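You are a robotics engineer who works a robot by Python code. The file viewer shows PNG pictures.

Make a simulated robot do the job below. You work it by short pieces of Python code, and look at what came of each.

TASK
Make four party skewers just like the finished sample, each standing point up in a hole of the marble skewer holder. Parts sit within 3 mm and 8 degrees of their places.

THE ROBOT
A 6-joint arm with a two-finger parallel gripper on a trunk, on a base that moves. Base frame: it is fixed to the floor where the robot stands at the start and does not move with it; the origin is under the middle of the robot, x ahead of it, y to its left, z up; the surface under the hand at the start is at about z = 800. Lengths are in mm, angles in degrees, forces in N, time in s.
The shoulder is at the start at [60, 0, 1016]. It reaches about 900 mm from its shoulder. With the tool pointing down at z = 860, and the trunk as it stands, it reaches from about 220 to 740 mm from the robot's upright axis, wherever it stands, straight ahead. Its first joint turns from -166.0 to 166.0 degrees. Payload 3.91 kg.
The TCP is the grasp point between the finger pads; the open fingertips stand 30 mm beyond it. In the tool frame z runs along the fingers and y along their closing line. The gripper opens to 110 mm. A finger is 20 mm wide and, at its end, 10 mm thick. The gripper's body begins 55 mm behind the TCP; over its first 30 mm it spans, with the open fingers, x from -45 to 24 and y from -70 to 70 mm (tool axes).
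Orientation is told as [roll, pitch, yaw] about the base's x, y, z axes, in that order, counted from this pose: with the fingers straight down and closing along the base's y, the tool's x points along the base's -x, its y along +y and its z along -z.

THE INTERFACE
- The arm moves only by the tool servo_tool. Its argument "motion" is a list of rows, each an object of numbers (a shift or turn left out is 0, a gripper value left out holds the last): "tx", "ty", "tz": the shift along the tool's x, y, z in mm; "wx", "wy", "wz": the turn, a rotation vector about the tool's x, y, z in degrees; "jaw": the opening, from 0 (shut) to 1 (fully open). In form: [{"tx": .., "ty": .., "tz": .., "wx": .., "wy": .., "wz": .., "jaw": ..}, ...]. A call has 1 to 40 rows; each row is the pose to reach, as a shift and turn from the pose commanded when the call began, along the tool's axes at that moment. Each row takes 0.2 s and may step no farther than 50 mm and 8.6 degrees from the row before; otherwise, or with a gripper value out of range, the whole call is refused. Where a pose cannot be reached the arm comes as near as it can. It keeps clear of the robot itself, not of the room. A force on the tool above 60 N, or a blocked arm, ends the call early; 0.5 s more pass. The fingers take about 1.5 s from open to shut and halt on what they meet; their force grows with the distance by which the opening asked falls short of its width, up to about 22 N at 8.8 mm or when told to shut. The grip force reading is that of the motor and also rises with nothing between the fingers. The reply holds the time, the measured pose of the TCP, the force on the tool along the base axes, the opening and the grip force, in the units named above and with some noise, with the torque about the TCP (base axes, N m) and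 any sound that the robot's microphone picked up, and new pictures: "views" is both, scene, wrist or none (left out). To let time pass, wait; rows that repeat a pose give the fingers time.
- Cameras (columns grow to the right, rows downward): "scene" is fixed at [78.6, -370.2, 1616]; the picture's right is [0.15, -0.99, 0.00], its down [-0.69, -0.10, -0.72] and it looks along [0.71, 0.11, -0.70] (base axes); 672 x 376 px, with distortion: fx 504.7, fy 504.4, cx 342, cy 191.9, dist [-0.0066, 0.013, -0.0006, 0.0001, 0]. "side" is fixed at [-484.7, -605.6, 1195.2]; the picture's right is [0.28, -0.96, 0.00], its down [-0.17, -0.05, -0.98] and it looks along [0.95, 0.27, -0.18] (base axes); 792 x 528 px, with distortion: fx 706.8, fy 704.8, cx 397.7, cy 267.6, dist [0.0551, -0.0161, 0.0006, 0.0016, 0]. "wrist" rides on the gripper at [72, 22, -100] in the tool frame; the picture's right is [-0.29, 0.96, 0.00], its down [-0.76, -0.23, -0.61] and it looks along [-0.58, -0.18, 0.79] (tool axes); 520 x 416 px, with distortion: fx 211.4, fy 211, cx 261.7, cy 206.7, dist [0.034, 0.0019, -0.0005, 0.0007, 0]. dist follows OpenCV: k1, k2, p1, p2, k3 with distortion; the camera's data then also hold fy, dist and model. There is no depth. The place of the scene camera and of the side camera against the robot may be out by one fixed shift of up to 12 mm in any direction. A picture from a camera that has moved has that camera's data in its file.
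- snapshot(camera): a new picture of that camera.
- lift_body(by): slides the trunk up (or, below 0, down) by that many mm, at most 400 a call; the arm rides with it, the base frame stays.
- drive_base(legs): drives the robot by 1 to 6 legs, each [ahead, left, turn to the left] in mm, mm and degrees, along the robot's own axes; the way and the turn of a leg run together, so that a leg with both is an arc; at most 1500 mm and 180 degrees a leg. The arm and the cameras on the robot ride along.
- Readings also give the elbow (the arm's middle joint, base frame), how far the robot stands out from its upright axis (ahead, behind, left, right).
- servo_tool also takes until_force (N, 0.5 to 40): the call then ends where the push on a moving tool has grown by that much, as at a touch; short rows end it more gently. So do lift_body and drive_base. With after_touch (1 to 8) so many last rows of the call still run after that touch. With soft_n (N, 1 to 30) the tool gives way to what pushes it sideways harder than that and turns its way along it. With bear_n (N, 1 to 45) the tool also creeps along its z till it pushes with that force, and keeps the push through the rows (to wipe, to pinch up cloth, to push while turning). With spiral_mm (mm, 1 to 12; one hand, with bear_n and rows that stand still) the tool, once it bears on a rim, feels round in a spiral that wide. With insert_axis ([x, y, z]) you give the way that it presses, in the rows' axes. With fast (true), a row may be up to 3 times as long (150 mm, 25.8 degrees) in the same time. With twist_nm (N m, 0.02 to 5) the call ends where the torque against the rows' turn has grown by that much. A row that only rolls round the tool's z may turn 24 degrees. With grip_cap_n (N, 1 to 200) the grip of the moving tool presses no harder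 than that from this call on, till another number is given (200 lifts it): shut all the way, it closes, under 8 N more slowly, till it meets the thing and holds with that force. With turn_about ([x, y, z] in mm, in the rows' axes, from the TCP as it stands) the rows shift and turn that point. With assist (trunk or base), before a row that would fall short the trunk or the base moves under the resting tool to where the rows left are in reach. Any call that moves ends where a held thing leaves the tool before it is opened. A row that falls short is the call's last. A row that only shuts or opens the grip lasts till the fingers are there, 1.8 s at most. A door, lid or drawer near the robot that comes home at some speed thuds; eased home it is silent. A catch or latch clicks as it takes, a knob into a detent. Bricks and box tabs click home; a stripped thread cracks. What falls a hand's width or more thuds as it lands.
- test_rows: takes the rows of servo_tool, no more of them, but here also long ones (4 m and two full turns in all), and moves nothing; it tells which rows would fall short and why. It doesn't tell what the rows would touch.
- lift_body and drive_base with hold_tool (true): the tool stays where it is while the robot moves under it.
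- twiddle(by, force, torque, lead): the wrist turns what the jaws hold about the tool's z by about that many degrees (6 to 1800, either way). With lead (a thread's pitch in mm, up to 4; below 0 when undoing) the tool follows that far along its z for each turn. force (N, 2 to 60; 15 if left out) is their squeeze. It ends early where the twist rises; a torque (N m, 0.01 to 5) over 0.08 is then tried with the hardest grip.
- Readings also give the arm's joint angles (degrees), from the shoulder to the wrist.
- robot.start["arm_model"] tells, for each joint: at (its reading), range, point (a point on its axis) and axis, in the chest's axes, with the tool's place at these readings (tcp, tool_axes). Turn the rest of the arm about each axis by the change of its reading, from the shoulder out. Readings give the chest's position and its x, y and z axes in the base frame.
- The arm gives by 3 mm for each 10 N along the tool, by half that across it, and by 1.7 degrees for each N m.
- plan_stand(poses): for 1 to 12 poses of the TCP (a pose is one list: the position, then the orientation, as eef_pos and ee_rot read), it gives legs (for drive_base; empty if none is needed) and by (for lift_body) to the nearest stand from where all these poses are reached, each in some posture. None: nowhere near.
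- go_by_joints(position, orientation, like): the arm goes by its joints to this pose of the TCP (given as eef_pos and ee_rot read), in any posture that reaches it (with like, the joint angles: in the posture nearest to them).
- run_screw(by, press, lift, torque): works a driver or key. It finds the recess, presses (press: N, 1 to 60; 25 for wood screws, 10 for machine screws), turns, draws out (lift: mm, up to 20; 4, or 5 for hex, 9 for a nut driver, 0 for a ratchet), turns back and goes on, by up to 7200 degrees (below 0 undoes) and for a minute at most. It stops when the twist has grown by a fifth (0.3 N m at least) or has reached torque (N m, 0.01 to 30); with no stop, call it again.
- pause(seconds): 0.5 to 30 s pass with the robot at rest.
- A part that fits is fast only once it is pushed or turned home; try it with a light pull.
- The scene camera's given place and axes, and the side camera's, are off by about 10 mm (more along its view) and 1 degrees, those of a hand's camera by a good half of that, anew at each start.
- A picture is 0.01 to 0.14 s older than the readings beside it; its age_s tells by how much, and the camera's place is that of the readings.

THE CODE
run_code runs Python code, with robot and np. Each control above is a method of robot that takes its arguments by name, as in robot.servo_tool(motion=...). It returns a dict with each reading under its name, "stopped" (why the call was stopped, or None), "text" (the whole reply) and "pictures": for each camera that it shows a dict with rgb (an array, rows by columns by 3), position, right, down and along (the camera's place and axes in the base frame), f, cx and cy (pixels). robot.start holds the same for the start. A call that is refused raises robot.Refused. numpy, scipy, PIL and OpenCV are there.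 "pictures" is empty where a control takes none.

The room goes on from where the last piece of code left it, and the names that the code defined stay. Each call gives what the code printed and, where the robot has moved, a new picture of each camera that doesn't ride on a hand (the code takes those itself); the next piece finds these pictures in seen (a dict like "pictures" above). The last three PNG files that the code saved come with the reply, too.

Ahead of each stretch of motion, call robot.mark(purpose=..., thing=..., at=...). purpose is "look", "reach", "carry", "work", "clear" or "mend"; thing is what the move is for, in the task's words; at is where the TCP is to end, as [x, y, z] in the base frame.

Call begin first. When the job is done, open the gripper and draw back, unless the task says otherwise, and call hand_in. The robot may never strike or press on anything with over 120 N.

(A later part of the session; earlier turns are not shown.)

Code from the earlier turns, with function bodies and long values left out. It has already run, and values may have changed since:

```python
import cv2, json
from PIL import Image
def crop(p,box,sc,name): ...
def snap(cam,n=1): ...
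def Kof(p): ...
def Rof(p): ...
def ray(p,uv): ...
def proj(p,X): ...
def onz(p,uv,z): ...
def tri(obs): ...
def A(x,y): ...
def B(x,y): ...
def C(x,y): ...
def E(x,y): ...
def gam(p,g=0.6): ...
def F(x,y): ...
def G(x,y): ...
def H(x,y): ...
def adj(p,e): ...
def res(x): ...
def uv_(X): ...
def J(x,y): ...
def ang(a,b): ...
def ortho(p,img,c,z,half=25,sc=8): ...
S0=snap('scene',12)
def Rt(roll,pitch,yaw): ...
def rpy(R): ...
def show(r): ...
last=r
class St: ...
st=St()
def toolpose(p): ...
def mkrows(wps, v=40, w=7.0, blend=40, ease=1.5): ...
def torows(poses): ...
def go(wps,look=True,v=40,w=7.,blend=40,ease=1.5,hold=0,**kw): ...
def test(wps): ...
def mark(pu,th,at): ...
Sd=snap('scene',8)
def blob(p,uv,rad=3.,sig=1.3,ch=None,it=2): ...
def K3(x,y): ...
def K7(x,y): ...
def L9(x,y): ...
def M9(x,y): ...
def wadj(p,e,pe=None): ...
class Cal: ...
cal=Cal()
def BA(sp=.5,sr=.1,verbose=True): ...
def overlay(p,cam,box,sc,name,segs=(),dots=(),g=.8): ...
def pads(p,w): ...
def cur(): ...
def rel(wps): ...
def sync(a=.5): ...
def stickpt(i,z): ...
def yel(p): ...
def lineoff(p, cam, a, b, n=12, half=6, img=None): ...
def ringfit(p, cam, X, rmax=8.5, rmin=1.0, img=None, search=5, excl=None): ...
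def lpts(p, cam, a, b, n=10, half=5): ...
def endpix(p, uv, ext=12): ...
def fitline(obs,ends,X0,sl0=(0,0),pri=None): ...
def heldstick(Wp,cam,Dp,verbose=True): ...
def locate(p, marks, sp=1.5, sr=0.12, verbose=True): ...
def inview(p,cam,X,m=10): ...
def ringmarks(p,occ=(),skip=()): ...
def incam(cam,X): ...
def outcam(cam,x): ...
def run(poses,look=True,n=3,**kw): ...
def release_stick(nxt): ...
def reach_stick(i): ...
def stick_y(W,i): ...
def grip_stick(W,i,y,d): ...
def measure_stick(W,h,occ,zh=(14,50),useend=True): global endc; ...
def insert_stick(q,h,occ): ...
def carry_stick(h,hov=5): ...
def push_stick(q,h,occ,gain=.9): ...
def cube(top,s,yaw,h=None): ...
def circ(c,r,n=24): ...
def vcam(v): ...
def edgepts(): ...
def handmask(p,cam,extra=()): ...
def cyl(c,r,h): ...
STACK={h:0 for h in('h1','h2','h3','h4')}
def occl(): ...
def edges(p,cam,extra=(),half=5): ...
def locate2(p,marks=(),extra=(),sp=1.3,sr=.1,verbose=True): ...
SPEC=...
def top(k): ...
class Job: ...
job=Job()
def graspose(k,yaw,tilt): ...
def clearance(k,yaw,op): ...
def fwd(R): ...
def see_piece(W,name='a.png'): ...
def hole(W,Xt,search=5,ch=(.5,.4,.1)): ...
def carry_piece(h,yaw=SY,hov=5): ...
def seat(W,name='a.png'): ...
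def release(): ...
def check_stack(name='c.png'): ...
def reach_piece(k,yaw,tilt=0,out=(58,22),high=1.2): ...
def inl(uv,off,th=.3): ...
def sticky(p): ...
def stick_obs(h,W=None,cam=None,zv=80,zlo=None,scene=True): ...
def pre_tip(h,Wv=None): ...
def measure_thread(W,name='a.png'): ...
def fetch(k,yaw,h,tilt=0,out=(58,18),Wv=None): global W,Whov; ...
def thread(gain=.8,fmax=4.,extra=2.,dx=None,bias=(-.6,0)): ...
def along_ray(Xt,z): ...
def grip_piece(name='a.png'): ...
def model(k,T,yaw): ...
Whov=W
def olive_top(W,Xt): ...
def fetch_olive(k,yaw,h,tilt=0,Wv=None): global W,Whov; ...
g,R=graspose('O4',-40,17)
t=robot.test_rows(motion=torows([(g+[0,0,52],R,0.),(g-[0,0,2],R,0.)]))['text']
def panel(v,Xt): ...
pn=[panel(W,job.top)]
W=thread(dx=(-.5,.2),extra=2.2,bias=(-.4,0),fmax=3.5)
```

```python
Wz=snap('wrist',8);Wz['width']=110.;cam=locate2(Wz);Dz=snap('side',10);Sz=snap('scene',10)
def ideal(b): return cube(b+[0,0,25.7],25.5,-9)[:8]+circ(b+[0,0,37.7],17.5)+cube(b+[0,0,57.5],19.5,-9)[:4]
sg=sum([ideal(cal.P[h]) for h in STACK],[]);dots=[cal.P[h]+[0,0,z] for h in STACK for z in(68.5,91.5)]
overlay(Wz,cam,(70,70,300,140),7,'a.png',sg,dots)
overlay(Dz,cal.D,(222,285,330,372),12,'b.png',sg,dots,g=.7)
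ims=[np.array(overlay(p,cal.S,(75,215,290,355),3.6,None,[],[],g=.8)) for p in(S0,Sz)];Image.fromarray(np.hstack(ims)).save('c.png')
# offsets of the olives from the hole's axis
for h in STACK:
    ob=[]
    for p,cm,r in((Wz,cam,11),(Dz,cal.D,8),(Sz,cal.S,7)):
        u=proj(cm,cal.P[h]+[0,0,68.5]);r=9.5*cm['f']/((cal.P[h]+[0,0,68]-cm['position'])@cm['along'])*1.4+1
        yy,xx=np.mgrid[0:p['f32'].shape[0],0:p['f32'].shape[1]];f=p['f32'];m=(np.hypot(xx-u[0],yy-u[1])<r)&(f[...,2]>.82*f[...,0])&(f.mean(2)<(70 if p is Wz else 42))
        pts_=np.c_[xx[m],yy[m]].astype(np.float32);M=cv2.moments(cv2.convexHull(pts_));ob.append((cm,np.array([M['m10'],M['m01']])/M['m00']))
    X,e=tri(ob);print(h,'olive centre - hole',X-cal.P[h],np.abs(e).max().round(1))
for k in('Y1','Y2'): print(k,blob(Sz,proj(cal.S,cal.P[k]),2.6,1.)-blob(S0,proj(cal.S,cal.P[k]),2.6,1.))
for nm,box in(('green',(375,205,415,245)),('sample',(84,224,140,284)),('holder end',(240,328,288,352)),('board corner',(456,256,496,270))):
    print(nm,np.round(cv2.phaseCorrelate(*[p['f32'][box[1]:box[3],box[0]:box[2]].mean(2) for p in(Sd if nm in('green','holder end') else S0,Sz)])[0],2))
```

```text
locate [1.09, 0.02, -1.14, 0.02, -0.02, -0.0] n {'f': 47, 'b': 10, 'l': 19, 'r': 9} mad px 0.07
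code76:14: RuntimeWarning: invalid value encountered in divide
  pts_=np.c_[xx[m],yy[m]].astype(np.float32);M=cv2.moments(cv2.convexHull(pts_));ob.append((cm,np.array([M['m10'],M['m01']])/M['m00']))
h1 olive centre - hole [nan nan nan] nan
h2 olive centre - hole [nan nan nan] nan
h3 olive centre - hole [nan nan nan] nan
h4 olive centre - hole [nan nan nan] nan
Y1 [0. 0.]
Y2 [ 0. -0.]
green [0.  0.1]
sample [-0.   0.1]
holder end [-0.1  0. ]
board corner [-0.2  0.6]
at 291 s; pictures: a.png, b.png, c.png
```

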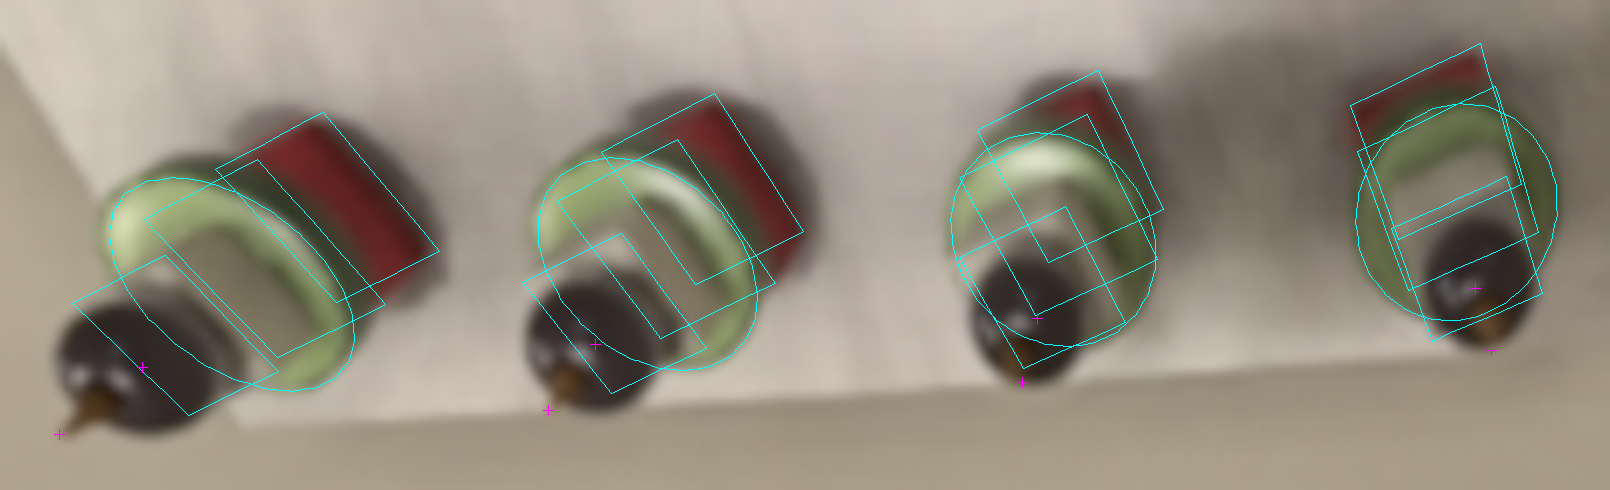

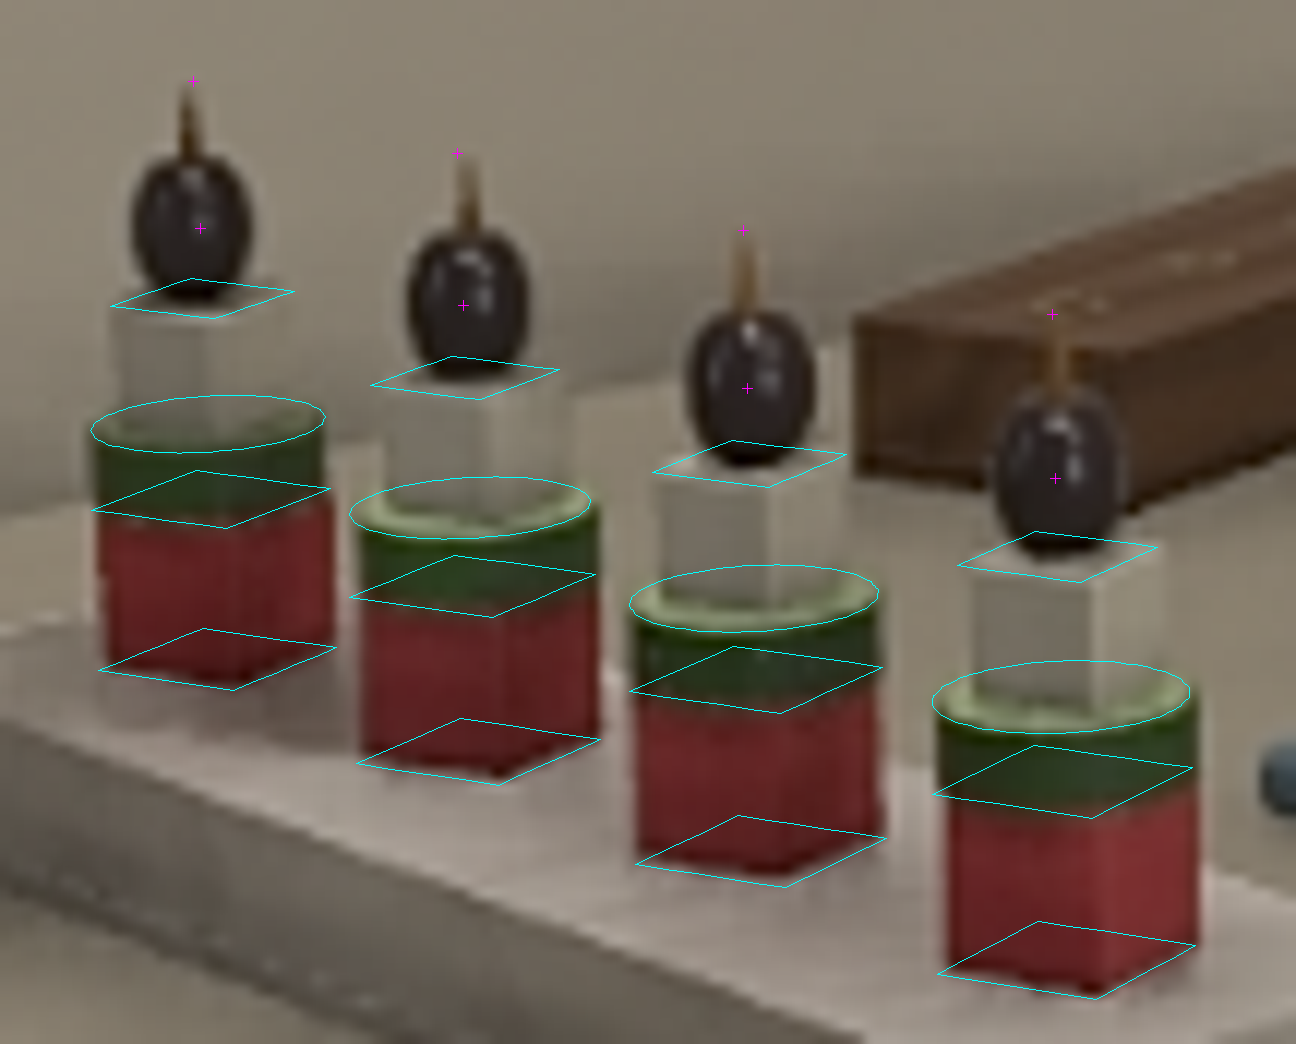

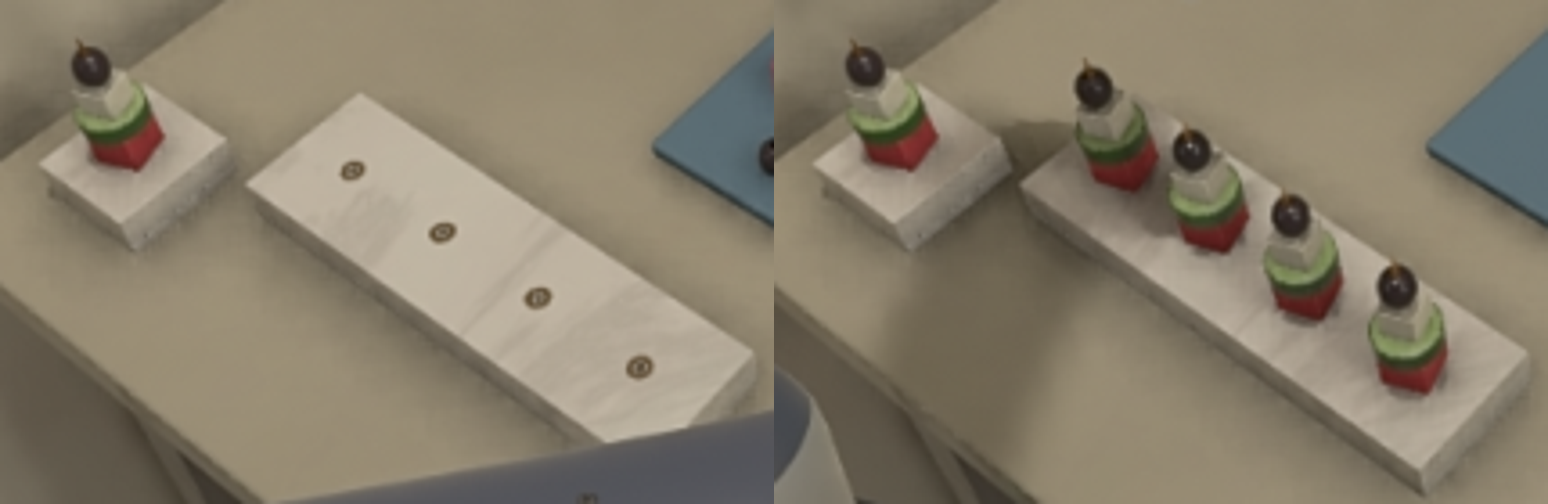

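Request:
hand_in()

```text
Handed in.
```

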